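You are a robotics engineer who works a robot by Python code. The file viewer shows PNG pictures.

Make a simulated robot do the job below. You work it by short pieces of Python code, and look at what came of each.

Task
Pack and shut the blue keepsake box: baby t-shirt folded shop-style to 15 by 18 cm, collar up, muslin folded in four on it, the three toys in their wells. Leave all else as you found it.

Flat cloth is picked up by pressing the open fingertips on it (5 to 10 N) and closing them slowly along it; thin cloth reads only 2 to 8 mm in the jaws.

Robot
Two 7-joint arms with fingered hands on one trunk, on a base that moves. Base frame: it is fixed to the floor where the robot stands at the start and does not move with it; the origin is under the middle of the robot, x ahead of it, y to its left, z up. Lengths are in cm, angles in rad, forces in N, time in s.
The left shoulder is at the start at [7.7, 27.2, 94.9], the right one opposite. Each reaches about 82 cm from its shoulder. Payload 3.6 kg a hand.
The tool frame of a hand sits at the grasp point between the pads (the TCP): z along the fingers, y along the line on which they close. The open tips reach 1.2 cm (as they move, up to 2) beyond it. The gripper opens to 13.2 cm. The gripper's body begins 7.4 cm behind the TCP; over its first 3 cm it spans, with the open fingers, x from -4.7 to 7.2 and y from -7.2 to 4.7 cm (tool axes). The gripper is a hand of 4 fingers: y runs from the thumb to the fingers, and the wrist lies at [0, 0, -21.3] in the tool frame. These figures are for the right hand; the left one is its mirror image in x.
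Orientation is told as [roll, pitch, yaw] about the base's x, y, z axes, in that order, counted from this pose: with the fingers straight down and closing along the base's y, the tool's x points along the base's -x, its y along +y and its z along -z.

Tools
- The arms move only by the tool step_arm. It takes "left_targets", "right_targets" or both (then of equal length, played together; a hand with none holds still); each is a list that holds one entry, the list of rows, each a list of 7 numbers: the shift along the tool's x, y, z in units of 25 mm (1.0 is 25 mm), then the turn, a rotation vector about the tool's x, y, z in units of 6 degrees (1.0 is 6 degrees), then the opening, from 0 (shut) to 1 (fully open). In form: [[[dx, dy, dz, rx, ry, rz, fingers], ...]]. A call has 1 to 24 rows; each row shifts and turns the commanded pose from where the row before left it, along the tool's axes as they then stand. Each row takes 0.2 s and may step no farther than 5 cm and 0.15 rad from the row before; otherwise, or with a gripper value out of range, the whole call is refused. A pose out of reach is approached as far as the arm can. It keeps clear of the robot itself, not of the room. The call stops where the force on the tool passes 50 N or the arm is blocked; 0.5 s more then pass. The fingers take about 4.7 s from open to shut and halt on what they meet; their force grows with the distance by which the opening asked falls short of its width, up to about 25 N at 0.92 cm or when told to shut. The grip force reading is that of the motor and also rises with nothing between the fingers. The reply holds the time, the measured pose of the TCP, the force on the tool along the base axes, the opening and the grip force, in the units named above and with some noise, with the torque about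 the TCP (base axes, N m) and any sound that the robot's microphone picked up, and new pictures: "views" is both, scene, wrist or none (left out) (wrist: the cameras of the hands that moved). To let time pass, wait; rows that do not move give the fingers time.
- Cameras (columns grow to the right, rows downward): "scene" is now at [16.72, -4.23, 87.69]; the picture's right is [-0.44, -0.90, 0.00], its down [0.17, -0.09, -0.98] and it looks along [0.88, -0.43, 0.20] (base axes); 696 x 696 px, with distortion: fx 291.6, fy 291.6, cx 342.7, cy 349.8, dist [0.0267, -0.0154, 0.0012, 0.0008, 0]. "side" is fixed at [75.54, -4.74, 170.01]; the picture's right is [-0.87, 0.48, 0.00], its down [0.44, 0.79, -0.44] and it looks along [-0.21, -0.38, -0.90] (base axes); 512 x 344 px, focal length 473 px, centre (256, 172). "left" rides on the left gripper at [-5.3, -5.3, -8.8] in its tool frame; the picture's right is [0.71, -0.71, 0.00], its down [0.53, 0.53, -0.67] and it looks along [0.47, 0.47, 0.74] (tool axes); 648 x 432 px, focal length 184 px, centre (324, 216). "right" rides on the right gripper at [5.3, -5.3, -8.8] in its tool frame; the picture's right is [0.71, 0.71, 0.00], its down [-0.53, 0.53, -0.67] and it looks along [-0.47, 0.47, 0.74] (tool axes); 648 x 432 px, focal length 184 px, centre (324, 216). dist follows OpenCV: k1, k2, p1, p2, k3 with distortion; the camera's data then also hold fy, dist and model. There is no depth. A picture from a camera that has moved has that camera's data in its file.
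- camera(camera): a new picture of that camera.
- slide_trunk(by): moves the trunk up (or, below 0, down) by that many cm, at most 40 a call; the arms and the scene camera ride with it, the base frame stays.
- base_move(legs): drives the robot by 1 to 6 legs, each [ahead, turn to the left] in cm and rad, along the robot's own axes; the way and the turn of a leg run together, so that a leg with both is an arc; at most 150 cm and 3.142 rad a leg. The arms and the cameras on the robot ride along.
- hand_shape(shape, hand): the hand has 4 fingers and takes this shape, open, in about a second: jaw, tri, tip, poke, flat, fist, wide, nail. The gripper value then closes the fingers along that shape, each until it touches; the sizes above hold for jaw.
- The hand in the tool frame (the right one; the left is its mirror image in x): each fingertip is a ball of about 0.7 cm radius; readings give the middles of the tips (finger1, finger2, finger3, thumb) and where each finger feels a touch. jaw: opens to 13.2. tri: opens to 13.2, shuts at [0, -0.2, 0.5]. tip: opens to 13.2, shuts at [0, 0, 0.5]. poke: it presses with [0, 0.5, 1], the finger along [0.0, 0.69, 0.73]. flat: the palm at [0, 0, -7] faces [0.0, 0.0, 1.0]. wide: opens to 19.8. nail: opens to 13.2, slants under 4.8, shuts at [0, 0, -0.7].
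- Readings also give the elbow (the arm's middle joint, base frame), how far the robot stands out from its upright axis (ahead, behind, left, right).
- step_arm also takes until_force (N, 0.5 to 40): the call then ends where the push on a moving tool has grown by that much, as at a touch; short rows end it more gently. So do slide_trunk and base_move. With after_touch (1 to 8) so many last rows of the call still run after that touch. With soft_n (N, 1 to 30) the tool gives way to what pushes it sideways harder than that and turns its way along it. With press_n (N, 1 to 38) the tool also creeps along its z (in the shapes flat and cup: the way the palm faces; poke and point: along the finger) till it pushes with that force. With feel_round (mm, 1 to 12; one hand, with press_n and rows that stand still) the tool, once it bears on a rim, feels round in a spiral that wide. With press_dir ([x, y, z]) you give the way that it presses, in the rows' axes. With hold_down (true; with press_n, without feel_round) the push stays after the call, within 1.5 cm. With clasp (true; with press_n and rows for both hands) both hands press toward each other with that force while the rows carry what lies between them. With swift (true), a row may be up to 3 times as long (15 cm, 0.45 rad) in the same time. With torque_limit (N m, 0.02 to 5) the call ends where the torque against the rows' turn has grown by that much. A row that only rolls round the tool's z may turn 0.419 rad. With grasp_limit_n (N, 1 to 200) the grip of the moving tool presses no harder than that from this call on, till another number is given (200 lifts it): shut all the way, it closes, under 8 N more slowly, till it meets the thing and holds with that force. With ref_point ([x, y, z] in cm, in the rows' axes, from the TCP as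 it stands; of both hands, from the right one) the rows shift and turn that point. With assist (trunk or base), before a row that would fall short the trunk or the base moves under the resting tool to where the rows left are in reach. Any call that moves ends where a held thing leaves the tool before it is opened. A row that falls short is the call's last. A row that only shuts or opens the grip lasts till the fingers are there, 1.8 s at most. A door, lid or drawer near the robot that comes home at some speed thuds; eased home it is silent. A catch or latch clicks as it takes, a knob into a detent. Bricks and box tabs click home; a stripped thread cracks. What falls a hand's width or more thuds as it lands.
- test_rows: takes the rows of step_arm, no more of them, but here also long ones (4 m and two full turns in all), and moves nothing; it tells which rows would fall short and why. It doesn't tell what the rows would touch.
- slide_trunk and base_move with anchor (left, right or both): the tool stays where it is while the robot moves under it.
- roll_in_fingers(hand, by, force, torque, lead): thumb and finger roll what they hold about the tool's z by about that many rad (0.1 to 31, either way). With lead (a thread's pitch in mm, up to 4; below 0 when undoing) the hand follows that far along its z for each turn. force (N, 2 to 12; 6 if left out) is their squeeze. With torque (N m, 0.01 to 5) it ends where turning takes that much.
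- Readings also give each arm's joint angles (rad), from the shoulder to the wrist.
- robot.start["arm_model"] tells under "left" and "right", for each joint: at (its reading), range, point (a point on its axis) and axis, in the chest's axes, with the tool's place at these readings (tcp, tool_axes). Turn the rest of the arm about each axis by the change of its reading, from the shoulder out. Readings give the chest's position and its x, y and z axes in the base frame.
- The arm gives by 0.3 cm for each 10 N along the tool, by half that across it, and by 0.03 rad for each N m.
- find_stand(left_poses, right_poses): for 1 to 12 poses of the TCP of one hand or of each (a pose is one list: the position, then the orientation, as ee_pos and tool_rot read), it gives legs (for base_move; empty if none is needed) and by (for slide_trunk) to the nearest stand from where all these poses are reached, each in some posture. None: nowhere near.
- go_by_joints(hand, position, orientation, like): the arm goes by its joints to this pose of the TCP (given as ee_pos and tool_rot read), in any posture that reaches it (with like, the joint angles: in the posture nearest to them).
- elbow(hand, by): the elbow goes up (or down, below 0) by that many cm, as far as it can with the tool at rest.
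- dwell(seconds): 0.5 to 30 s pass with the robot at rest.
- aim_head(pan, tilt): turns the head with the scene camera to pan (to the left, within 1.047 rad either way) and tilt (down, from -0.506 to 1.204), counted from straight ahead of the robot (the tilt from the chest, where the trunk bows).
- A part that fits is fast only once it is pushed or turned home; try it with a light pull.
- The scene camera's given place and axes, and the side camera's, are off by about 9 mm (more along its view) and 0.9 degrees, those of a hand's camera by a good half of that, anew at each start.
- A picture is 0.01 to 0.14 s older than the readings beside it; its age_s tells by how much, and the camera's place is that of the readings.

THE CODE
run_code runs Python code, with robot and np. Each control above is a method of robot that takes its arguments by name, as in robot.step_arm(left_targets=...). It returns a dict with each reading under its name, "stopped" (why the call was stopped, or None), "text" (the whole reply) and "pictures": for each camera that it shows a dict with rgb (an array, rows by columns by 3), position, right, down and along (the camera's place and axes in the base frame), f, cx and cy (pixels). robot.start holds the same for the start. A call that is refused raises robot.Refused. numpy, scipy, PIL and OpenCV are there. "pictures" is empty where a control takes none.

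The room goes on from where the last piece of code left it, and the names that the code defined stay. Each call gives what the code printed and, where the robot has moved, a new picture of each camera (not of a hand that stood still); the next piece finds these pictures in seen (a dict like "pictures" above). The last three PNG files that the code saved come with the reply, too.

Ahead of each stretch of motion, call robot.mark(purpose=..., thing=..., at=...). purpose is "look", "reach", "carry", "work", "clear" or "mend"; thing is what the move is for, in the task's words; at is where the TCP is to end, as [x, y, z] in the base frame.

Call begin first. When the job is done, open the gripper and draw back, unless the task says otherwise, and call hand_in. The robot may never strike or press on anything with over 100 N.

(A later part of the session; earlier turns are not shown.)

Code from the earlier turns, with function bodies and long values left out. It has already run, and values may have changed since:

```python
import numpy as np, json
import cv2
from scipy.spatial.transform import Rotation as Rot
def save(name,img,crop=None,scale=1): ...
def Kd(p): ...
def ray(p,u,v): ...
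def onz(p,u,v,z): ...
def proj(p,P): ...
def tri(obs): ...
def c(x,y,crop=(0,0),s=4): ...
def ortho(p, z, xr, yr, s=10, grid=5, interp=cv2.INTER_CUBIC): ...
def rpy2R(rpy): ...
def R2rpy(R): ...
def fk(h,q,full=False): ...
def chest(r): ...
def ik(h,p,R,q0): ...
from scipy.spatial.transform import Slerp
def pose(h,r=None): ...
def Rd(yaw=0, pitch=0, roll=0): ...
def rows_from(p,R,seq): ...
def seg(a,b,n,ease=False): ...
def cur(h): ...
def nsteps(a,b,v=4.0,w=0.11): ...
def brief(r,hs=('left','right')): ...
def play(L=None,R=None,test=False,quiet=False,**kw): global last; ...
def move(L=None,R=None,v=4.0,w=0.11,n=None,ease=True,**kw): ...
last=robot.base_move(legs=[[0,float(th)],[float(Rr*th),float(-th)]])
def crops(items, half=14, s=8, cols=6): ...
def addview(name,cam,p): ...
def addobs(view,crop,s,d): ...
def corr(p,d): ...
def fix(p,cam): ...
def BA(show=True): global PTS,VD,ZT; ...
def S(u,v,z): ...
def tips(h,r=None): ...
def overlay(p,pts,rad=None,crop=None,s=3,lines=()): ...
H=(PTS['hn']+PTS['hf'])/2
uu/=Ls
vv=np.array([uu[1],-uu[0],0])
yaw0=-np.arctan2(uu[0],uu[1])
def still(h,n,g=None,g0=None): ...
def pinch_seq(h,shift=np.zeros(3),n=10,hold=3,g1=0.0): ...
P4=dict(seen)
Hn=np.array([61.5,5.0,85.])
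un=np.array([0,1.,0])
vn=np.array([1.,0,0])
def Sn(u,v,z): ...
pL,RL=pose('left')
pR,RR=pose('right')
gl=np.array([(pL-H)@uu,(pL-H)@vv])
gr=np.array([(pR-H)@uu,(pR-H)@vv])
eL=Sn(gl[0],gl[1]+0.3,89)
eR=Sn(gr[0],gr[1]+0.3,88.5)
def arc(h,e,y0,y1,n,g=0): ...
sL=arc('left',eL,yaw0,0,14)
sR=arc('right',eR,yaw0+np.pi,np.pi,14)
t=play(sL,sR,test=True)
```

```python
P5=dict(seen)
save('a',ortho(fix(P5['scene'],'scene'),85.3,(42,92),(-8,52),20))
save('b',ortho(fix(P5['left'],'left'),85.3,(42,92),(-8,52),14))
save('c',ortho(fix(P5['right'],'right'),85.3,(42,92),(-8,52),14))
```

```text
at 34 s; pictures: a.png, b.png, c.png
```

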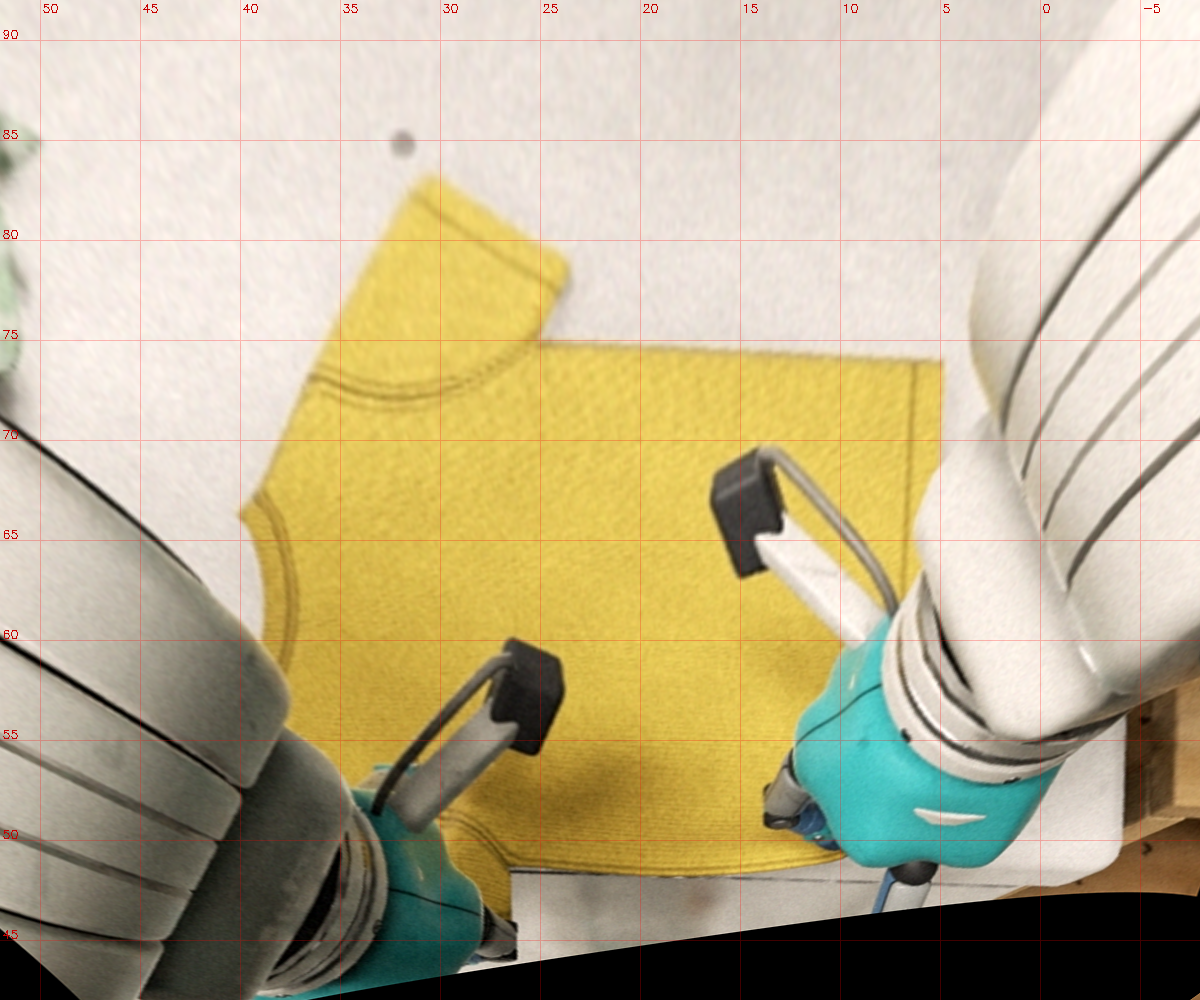

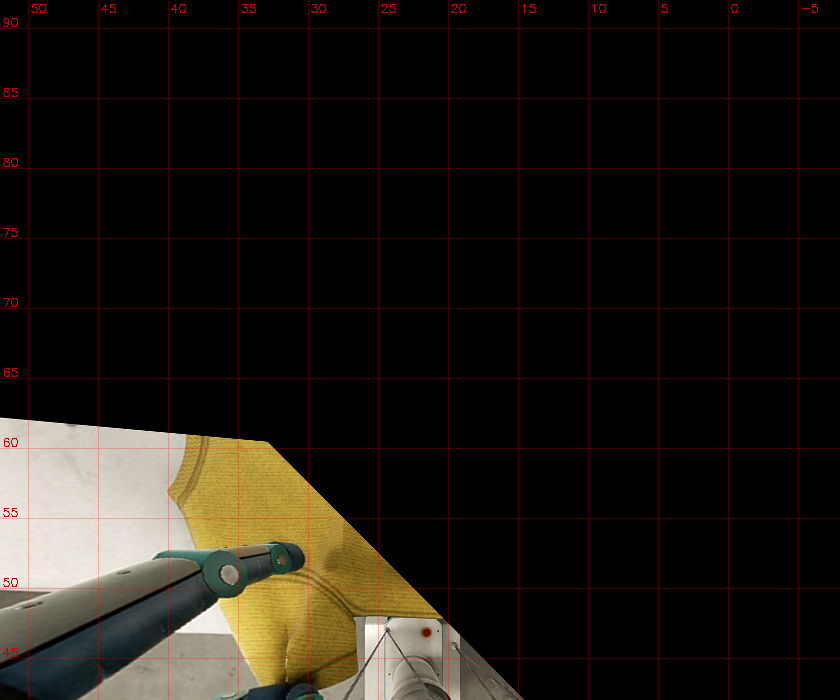

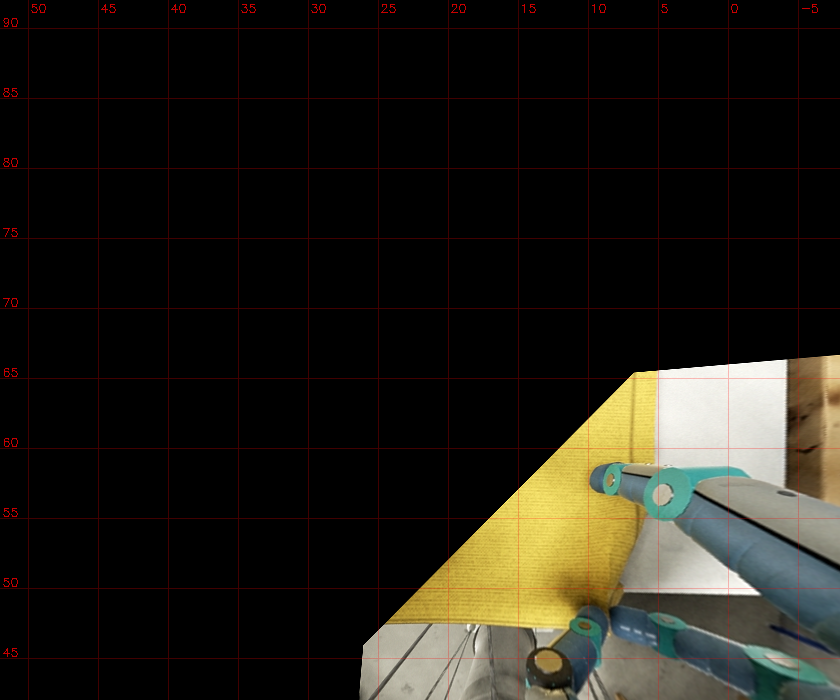

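```python
ZC=85.7  # TCP height at which the pinch is level with the cloth
def foldarc(h,hinge,d,L,phi1,n,yend=None,shrink=0.08,R1=None,g=0):
    # hinge: point on the fold line; d: unit direction in which the flap is laid
    p,R=pose(h); d=np.array(d,float); a=np.array([-d[1],d[0],0.])
    hinge=np.array([hinge[0],hinge[1],ZC]); rel=p-hinge
    phi0=np.arctan2(rel[2],rel@d); r0=np.hypot(rel[2],rel@d); a0=rel@a; s=[]
    rv=np.zeros(3) if R1 is None else Rot.from_matrix(R.T@R1).as_rotvec()
    for k in range(1,n+1):
        t=k/n; t=0.4*t+0.6*(0.5-0.5*np.cos(np.pi*t))
        ph=phi0+(phi1-phi0)*t; r=(r0+(L-r0)*t)*(1-shrink*np.sin(np.pi*t))
        s.append((hinge+d*r*np.cos(ph)+np.array([0,0,r*np.sin(ph)])+a*a0*(1-t),R@Rot.from_rotvec(rv*t).as_matrix(),g))
    return s
sL=foldarc('left',(54.1,29.4),(1,0,0),10.6,np.radians(12),18)
sR=foldarc('right',(53.4,10.2),(1,0,0),4.7,np.radians(24),18)
print(sL[-1][0],sR[-1][0])
robot.mark(purpose="work", thing="baby t-shirt, fold the near side in", at=sL[-1][0].tolist())
play(sL,sR)
P6=dict(seen)
```

```text
[64.47 29.4  87.9 ] [57.69 10.2  87.61]
t 38.0 stopped None base [21.76, 18.71, -0.003] chest [21.9, 18.66, 129.82]
  left [64.45, 29.46, 87.87] [0.003, 0.0, -0.002] F [-0.2, -0.1, 0.1] w 1.04 gf 15.1 q [1.276, 0.524, -1.696, 1.522, -1.785, 1.084, -0.246]
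  right [57.64, 10.23, 87.61] [0.007, -0.002, -3.138] F [0.1, 0.0, 0.1] w 1.08 gf 14.8 q [1.384, 0.457, -1.869, 1.719, -1.833, 0.988, 0.054]
  > left joints allow a turn about the tool's z of: [2.618, -3.84]
  > right joints allow a turn about the tool's z of: [3.665, -2.967]
at 38 s; pictures: scene, right, left, side
```

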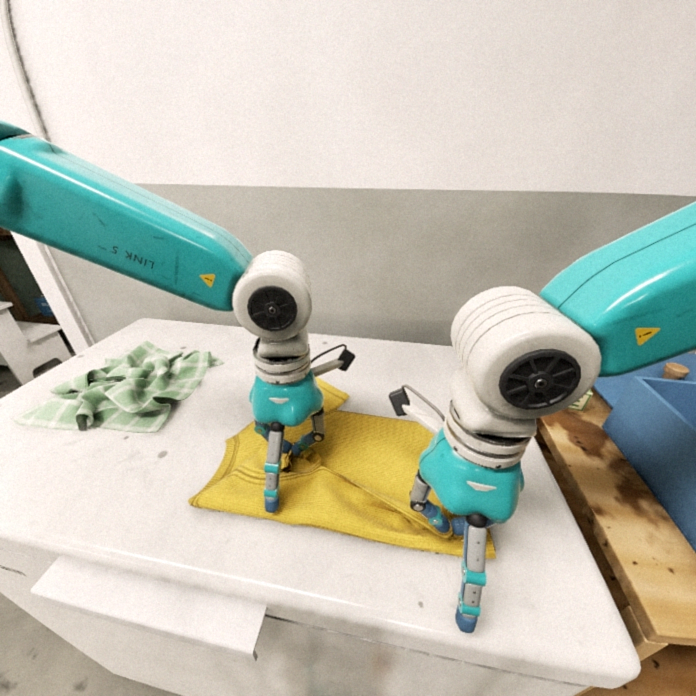

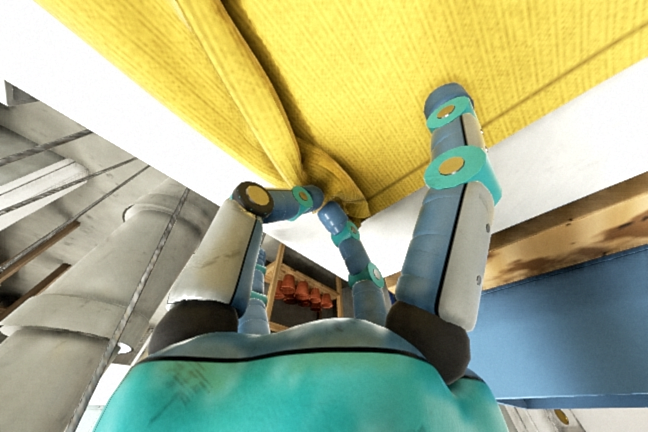

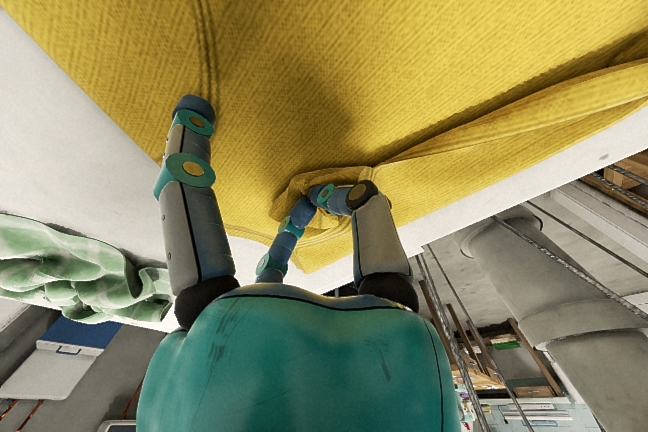

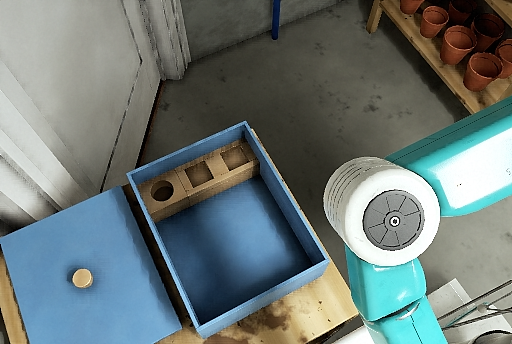

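```python
save('a',ortho(fix(P6['scene'],'scene'),85.5,(46,86),(-2,48),24))
save('b',P6['scene'],(180,400,510,580),4)
im1=cv2.resize(P6['left']['rgb'][100:290,200:480],None,fx=4,fy=4,interpolation=cv2.INTER_CUBIC)
im2=cv2.resize(P6['right']['rgb'][60:250,150:430],None,fx=4,fy=4,interpolation=cv2.INTER_CUBIC)
save('c',np.vstack([im1,im2]))
```

```text
at 38 s; pictures: a.png, b.png, c.png
```

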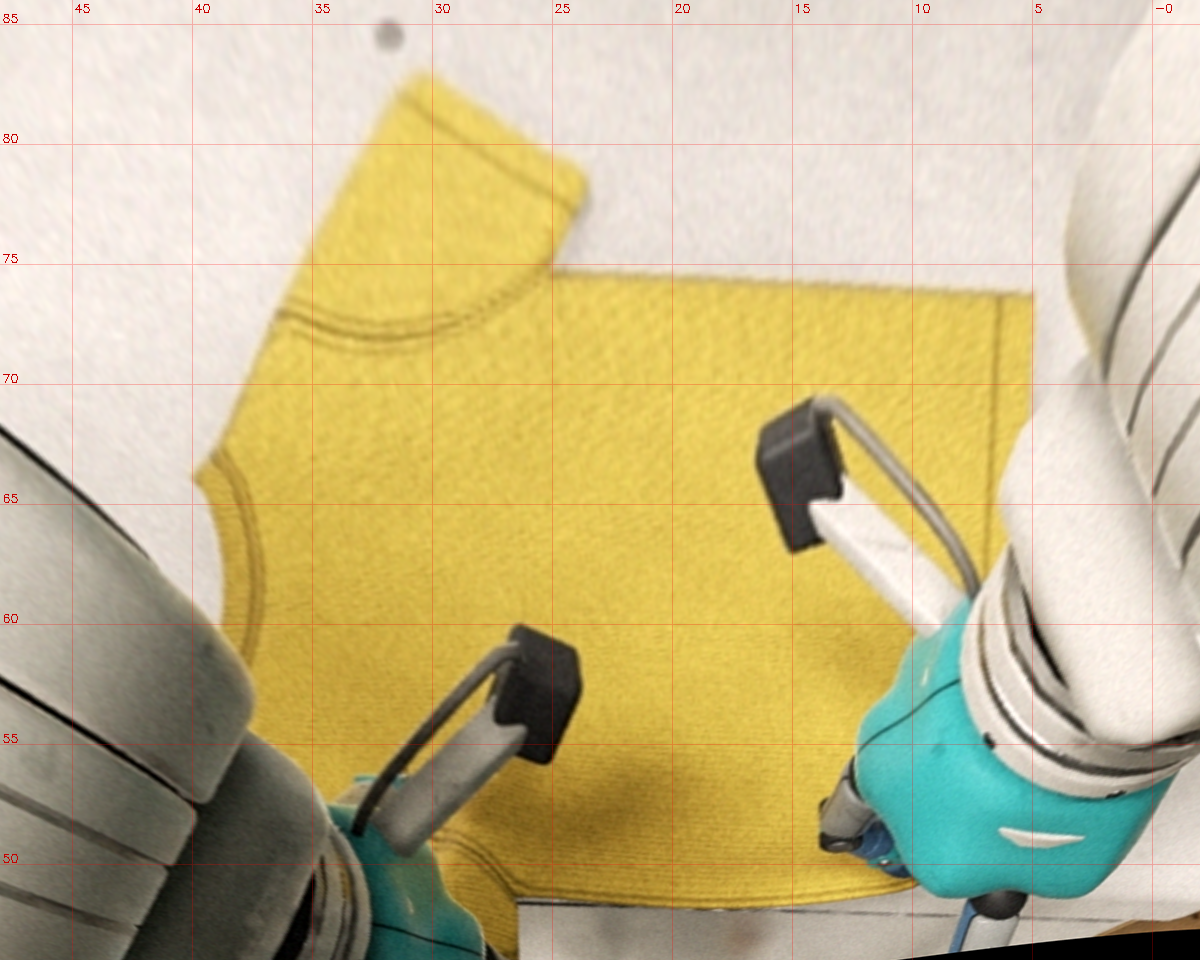

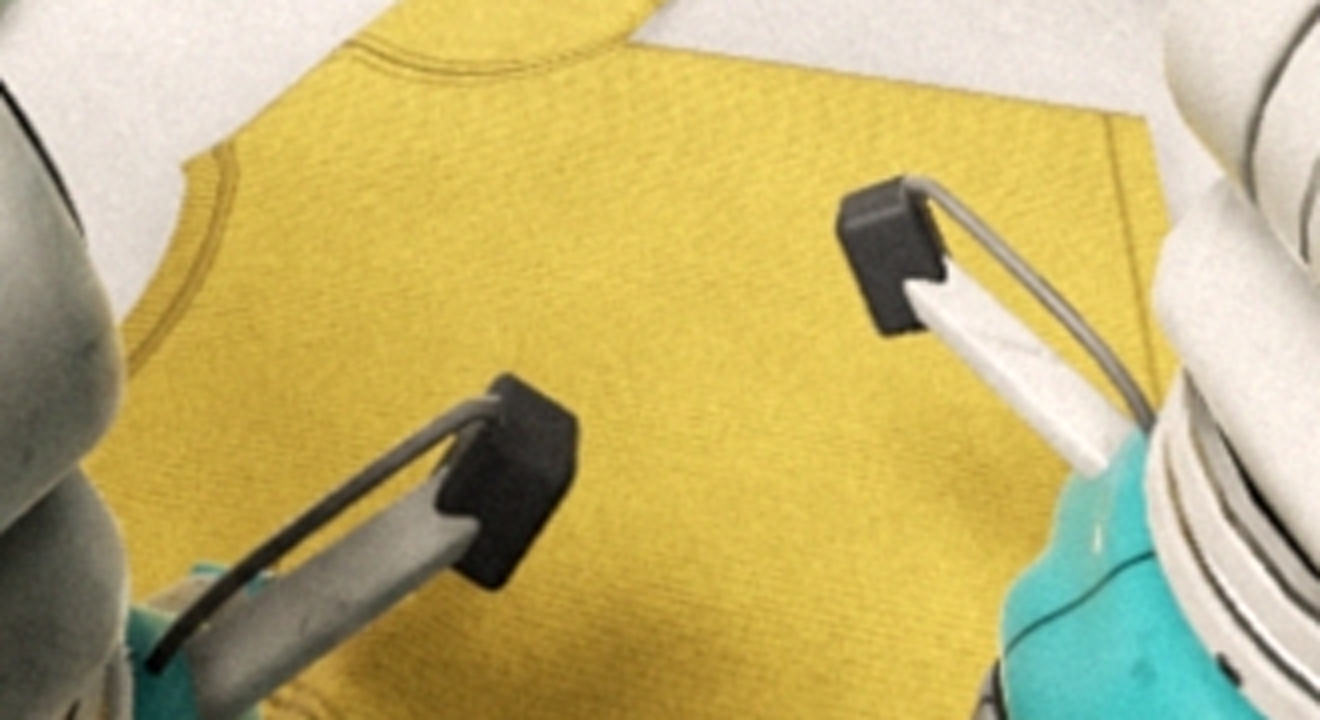

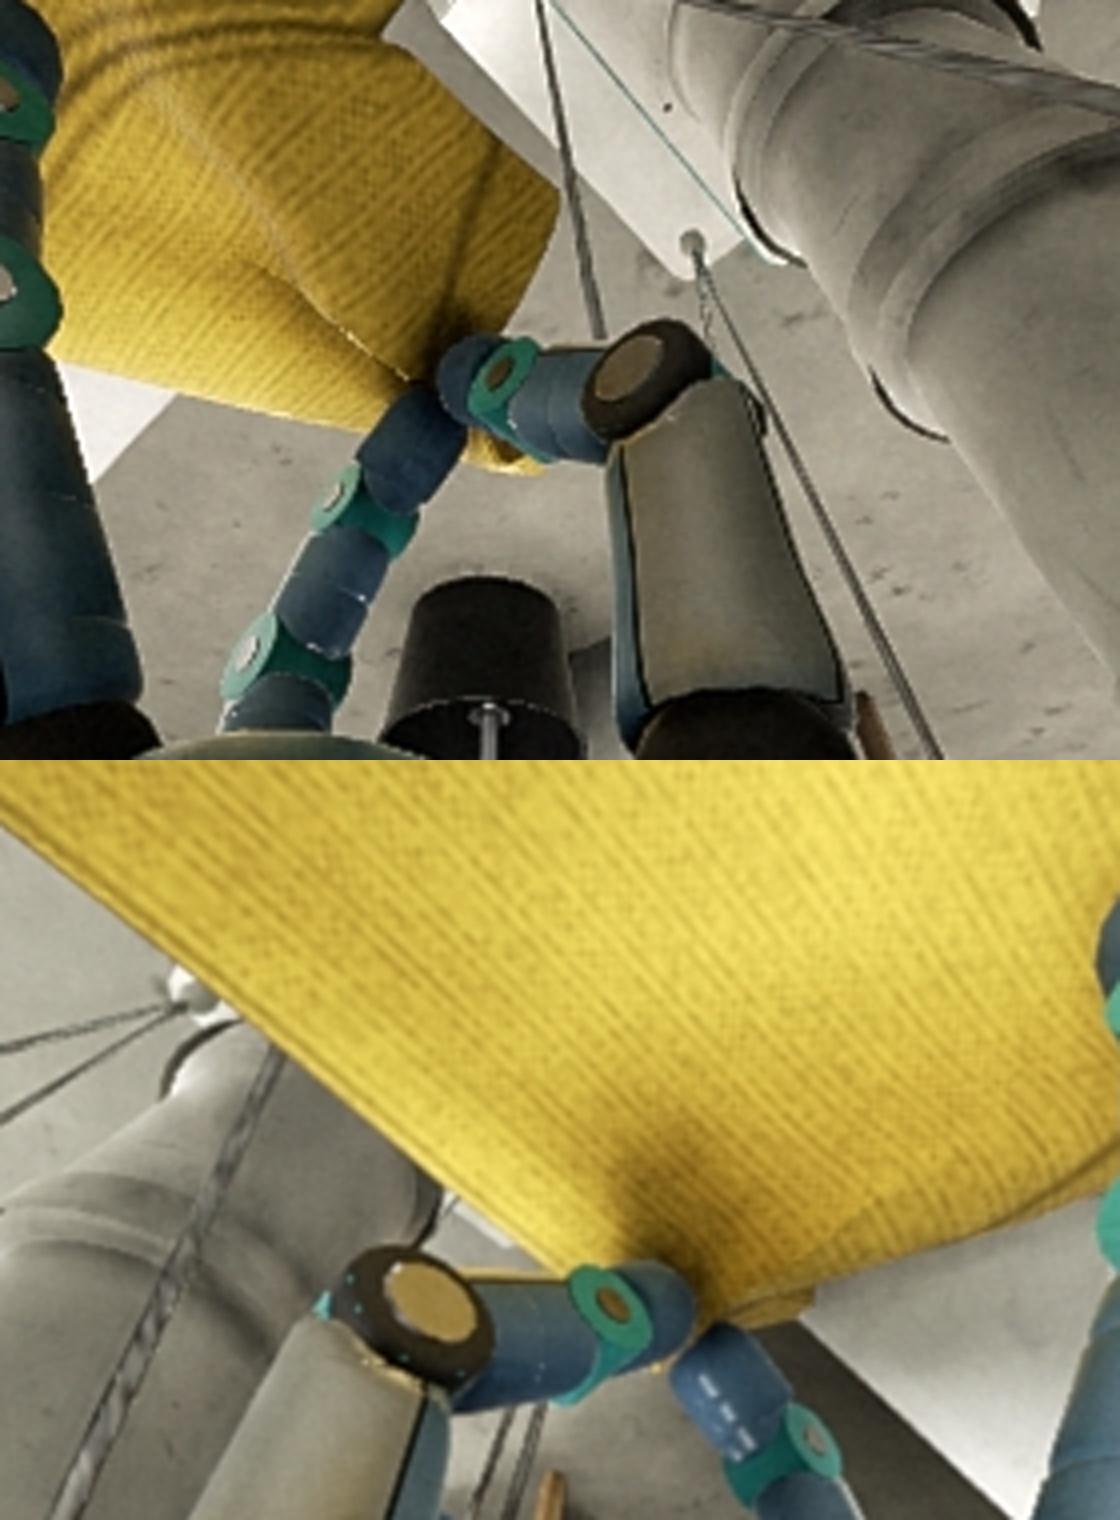

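```python
def snap(cams=('scene','left','right')):
    return {k:robot.camera(camera=k)['pictures'][k] for k in cams}
def handviews(P,bl=(200,100,480,290),br=(150,60,430,250),s=4):
    ims=[cv2.resize(np.ascontiguousarray(P[h]['rgb'][b[1]:b[3],b[0]:b[2]]),None,fx=s,fy=s,interpolation=cv2.INTER_CUBIC) for h,b in (('left',bl),('right',br))]
    return np.vstack(ims)
P6=dict(seen)
save('a',ortho(fix(P6['scene'],'scene'),85.5,(46,86),(-2,48),24))
save('b',P6['scene'],(180,400,510,580),4)
save('c',handviews(P6))
```

```text
at 38 s; pictures: a.png, b.png, c.png
```

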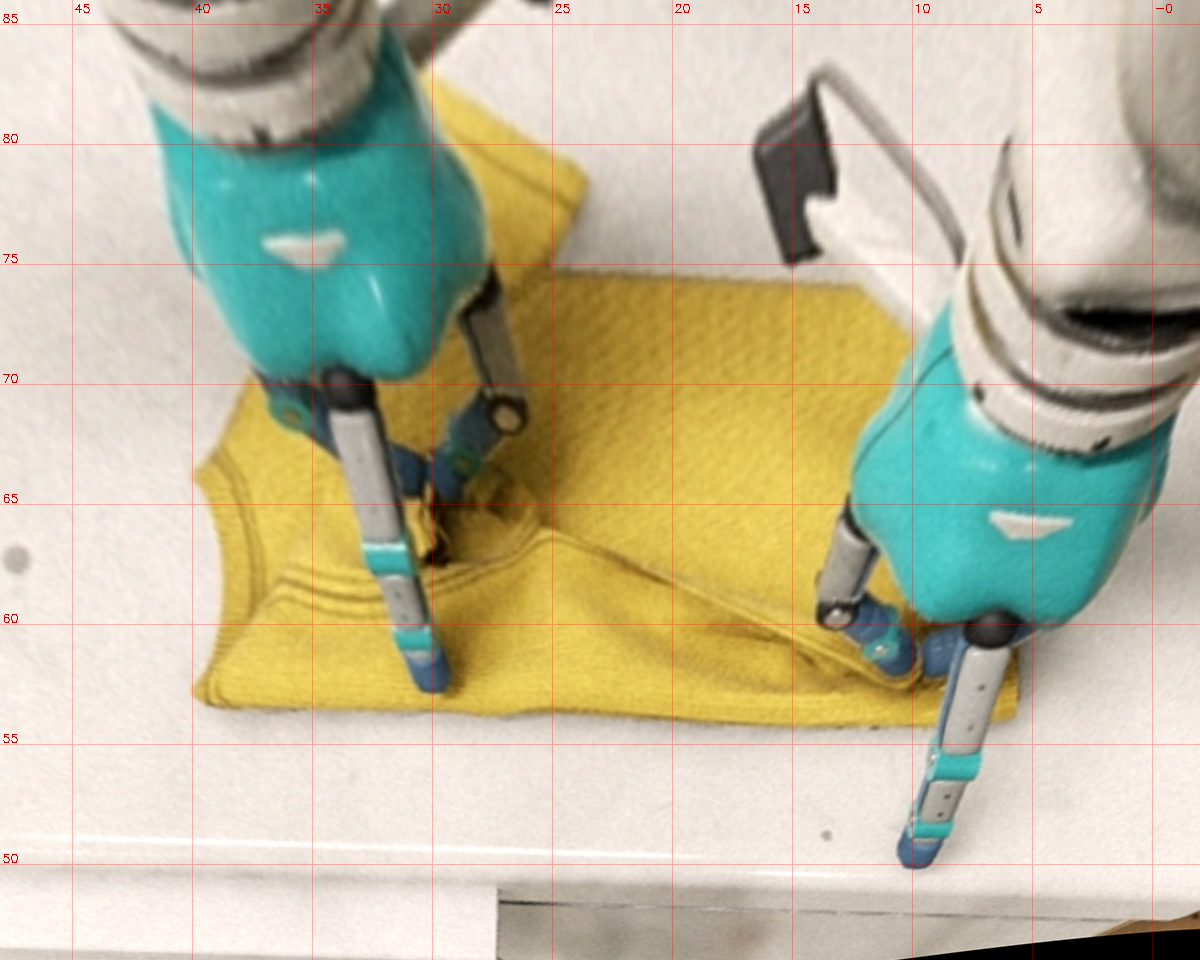

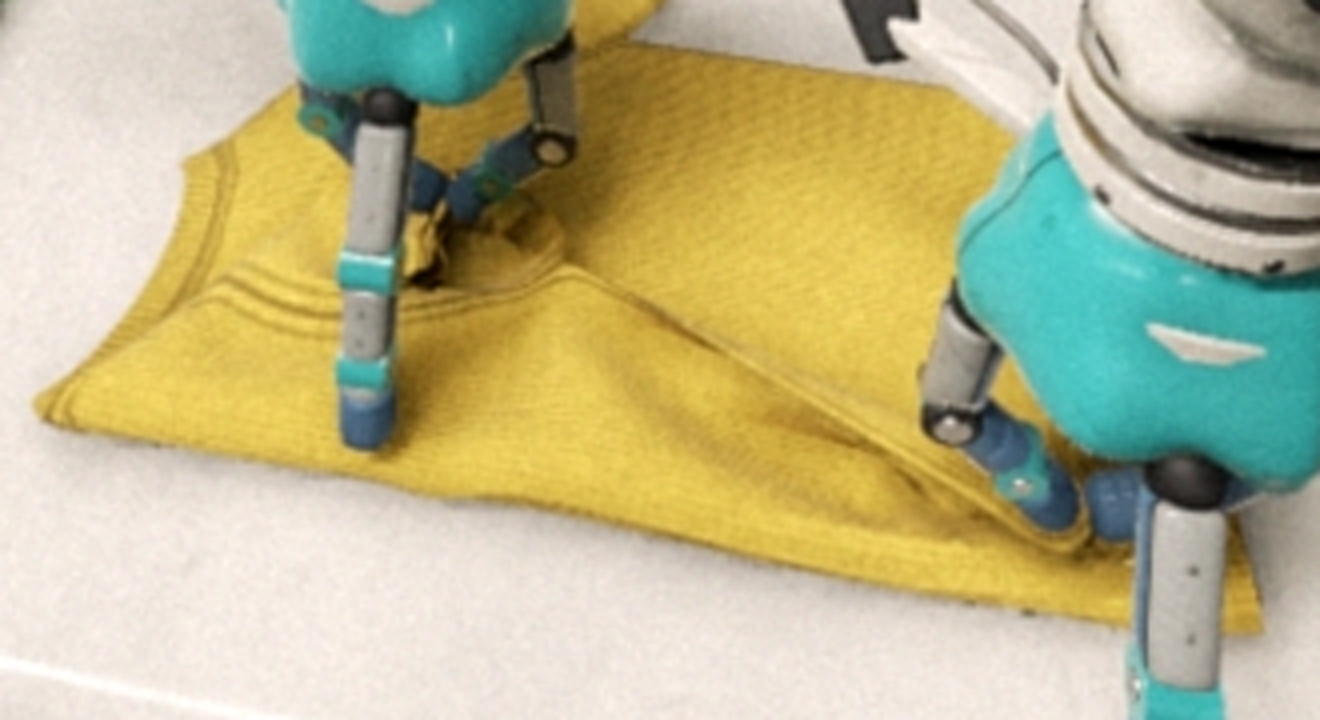

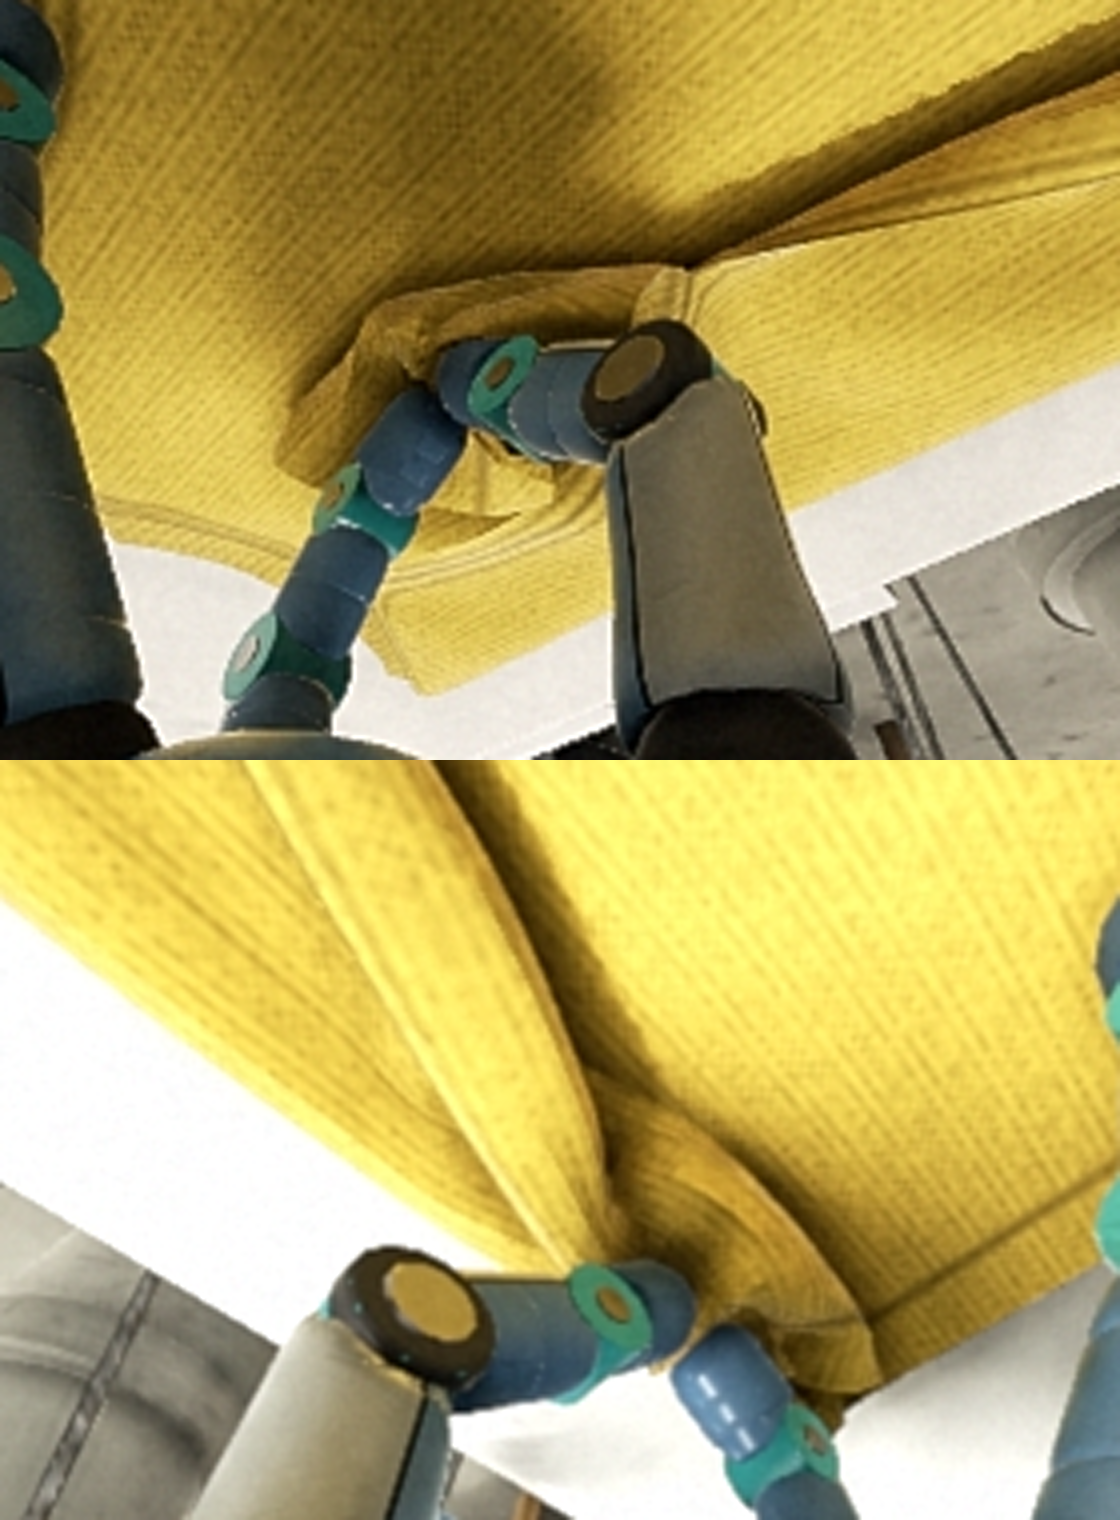

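```python
from scipy.interpolate import CubicSpline, PchipInterpolator
def spline(h,wps,n,Rs=None,gs=None,ease=0.5,tk=None):
    # smooth path through waypoints; Rs/gs optional per waypoint
    p,R,g=cur(h); W=np.array([p]+[np.array(w,float) for w in wps])
    t=np.r_[0,np.cumsum(np.maximum(np.linalg.norm(np.diff(W,axis=0),axis=1),0.3))] if tk is None else np.r_[0,tk]
    t=t/t[-1]; f=PchipInterpolator(t,W)
    sl=Slerp(t,Rot.from_matrix([R]+list(Rs))) if Rs is not None else None
    gg=[g]+list(gs) if gs is not None else [g]*len(t)
    s=[]
    for k in range(1,n+1):
        a=k/n; a=min(1.,(1-ease)*a+ease*(0.5-0.5*np.cos(np.pi*a)))
        s.append((f(a),sl(a).as_matrix() if sl else R,float(np.interp(a,t,gg))))
    return s
tk=[1.0,1.6,2.2,2.8,3.5]
sL=spline('left',[(60.5,29.4,ZC+9.5),(55.3,29.4,ZC+11.9),(52.0,29.4,ZC+9.5),(56.0,29.4,ZC+7.0),(59.8,29.4,ZC+2.2)],24,tk=tk)
sR=spline('right',[(56.8,10.2,ZC+5.0),(54.3,10.2,ZC+6.5),(51.0,10.2,ZC+3.7),(52.2,10.2,ZC+3.0),(53.6,10.2,ZC+1.9)],24,tk=tk)
robot.mark(purpose="mend", thing="baby t-shirt, set the near fold on its line", at=sL[-1][0].tolist())
play(sL,sR)
P7=snap()
save('a',ortho(fix(P7['scene'],'scene'),85.5,(46,86),(-2,48),24))
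save('c',handviews(P7))
```

```text
t 43.3 stopped None base [21.76, 18.71, -0.003] chest [21.91, 18.68, 129.73]
  left [59.81, 29.42, 87.92] [0.003, 0.002, -0.002] F [-0.2, -0.3, -0.1] w 1.04 gf 14.9 q [1.271, 0.56, -1.728, 1.71, -1.876, 1.091, -0.072]
  right [53.62, 10.18, 87.58] [0.005, -0.002, -3.14] F [0.1, -0.1, 0.1] w 1.08 gf 15.2 q [1.381, 0.459, -1.894, 1.855, -1.93, 1.005, 0.218]
  > left joints allow a turn about the tool's z of: [2.967, -3.84]
  > right joints allow a turn about the tool's z of: [3.665, -3.316]
at 43 s; pictures: scene, right, left, side, a.png, c.png
```

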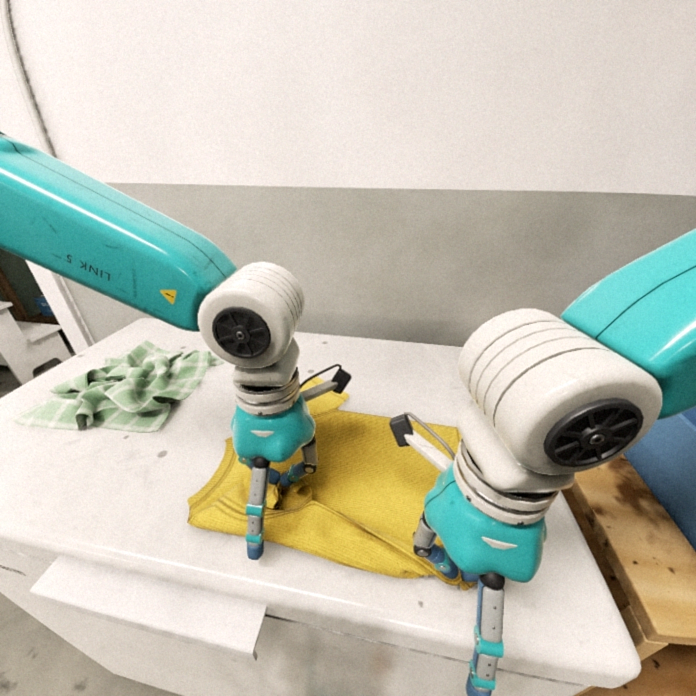

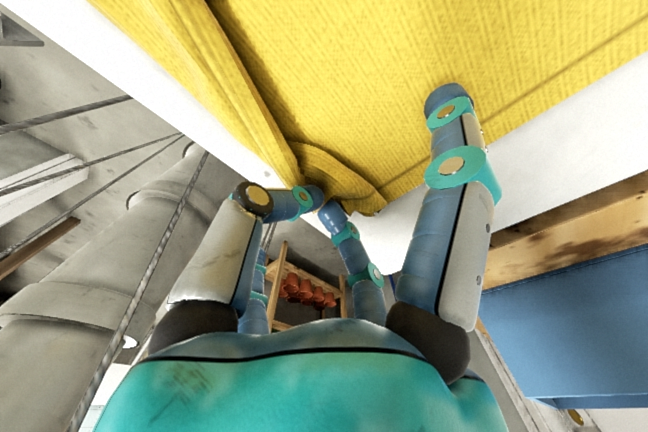

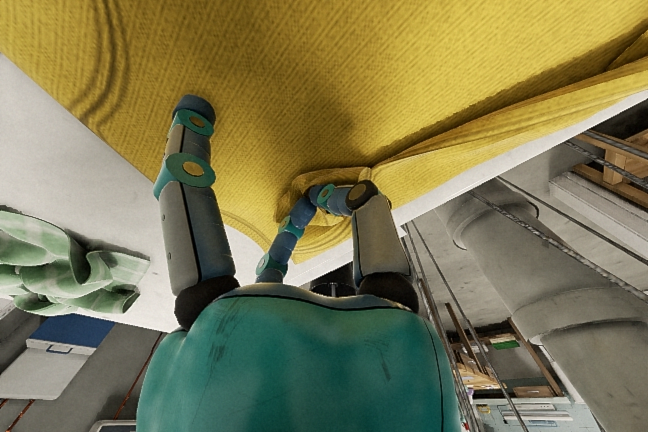

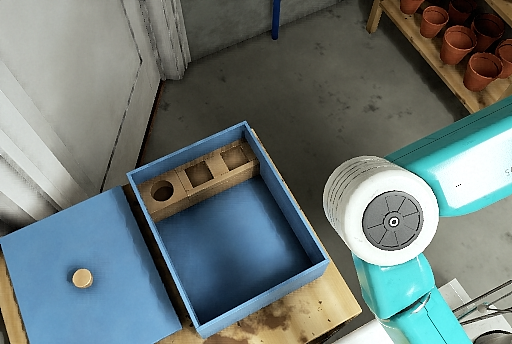

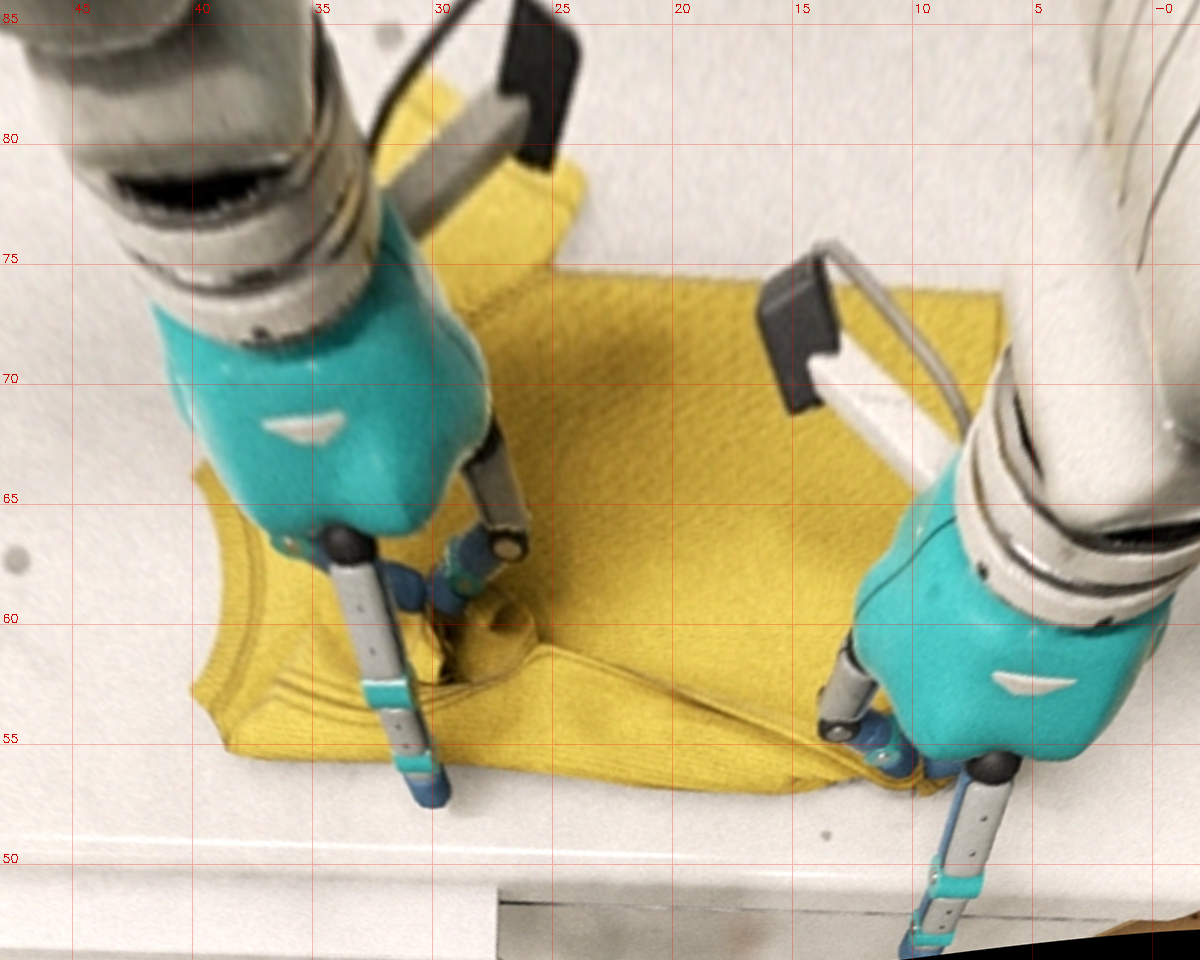

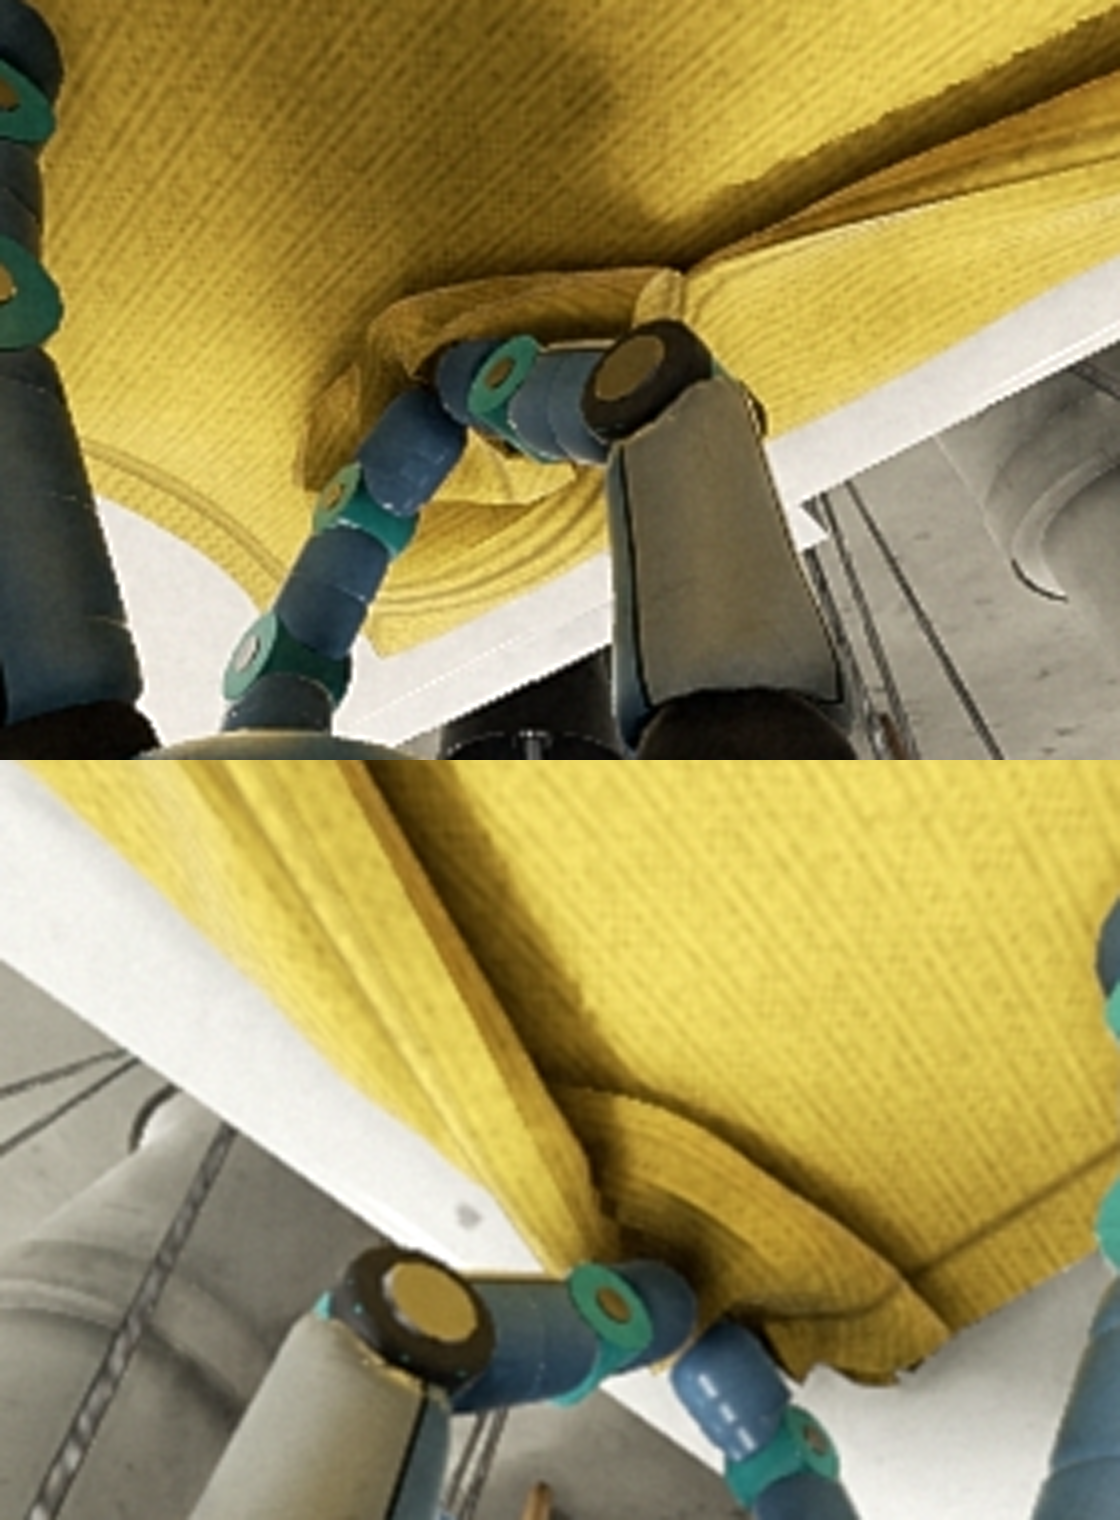

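```python
p,R=pose('left')
s=[(p+np.array([dx,0,dz]),R,g) for dx,dz,g in [(0.0,0,0.1),(0.2,0,0.14),(0.5,0,0.16),(0.8,0,0.16)]]
robot.mark(purpose="clear", thing="baby t-shirt, let the near sleeve go", at=s[-1][0].tolist())
play(s,None)
print(last['left_fingertips'])
P8=snap()
save('a',ortho(fix(P8['scene'],'scene'),85.5,(46,86),(-2,48),24))
save('c',handviews(P8))
```

```text
t 44.7 stopped None base [21.76, 18.71, -0.003] chest [21.91, 18.67, 129.73]
  left [60.6, 29.42, 87.93] [0.003, 0.0, -0.002] F [0.0, 0.0, -0.1] w 2.04 gf 0.1 q [1.286, 0.553, -1.74, 1.681, -1.852, 1.073, -0.093]
  > left joints allow a turn about the tool's z of: [2.967, -3.84]
[[-9.6, 0.03, -0.97], [0.03, 1.66, 0.6], [9.72, 0.05, -0.96], [0.05, -1.77, 0.55]]
at 45 s; pictures: scene, left, side, a.png, c.png
```

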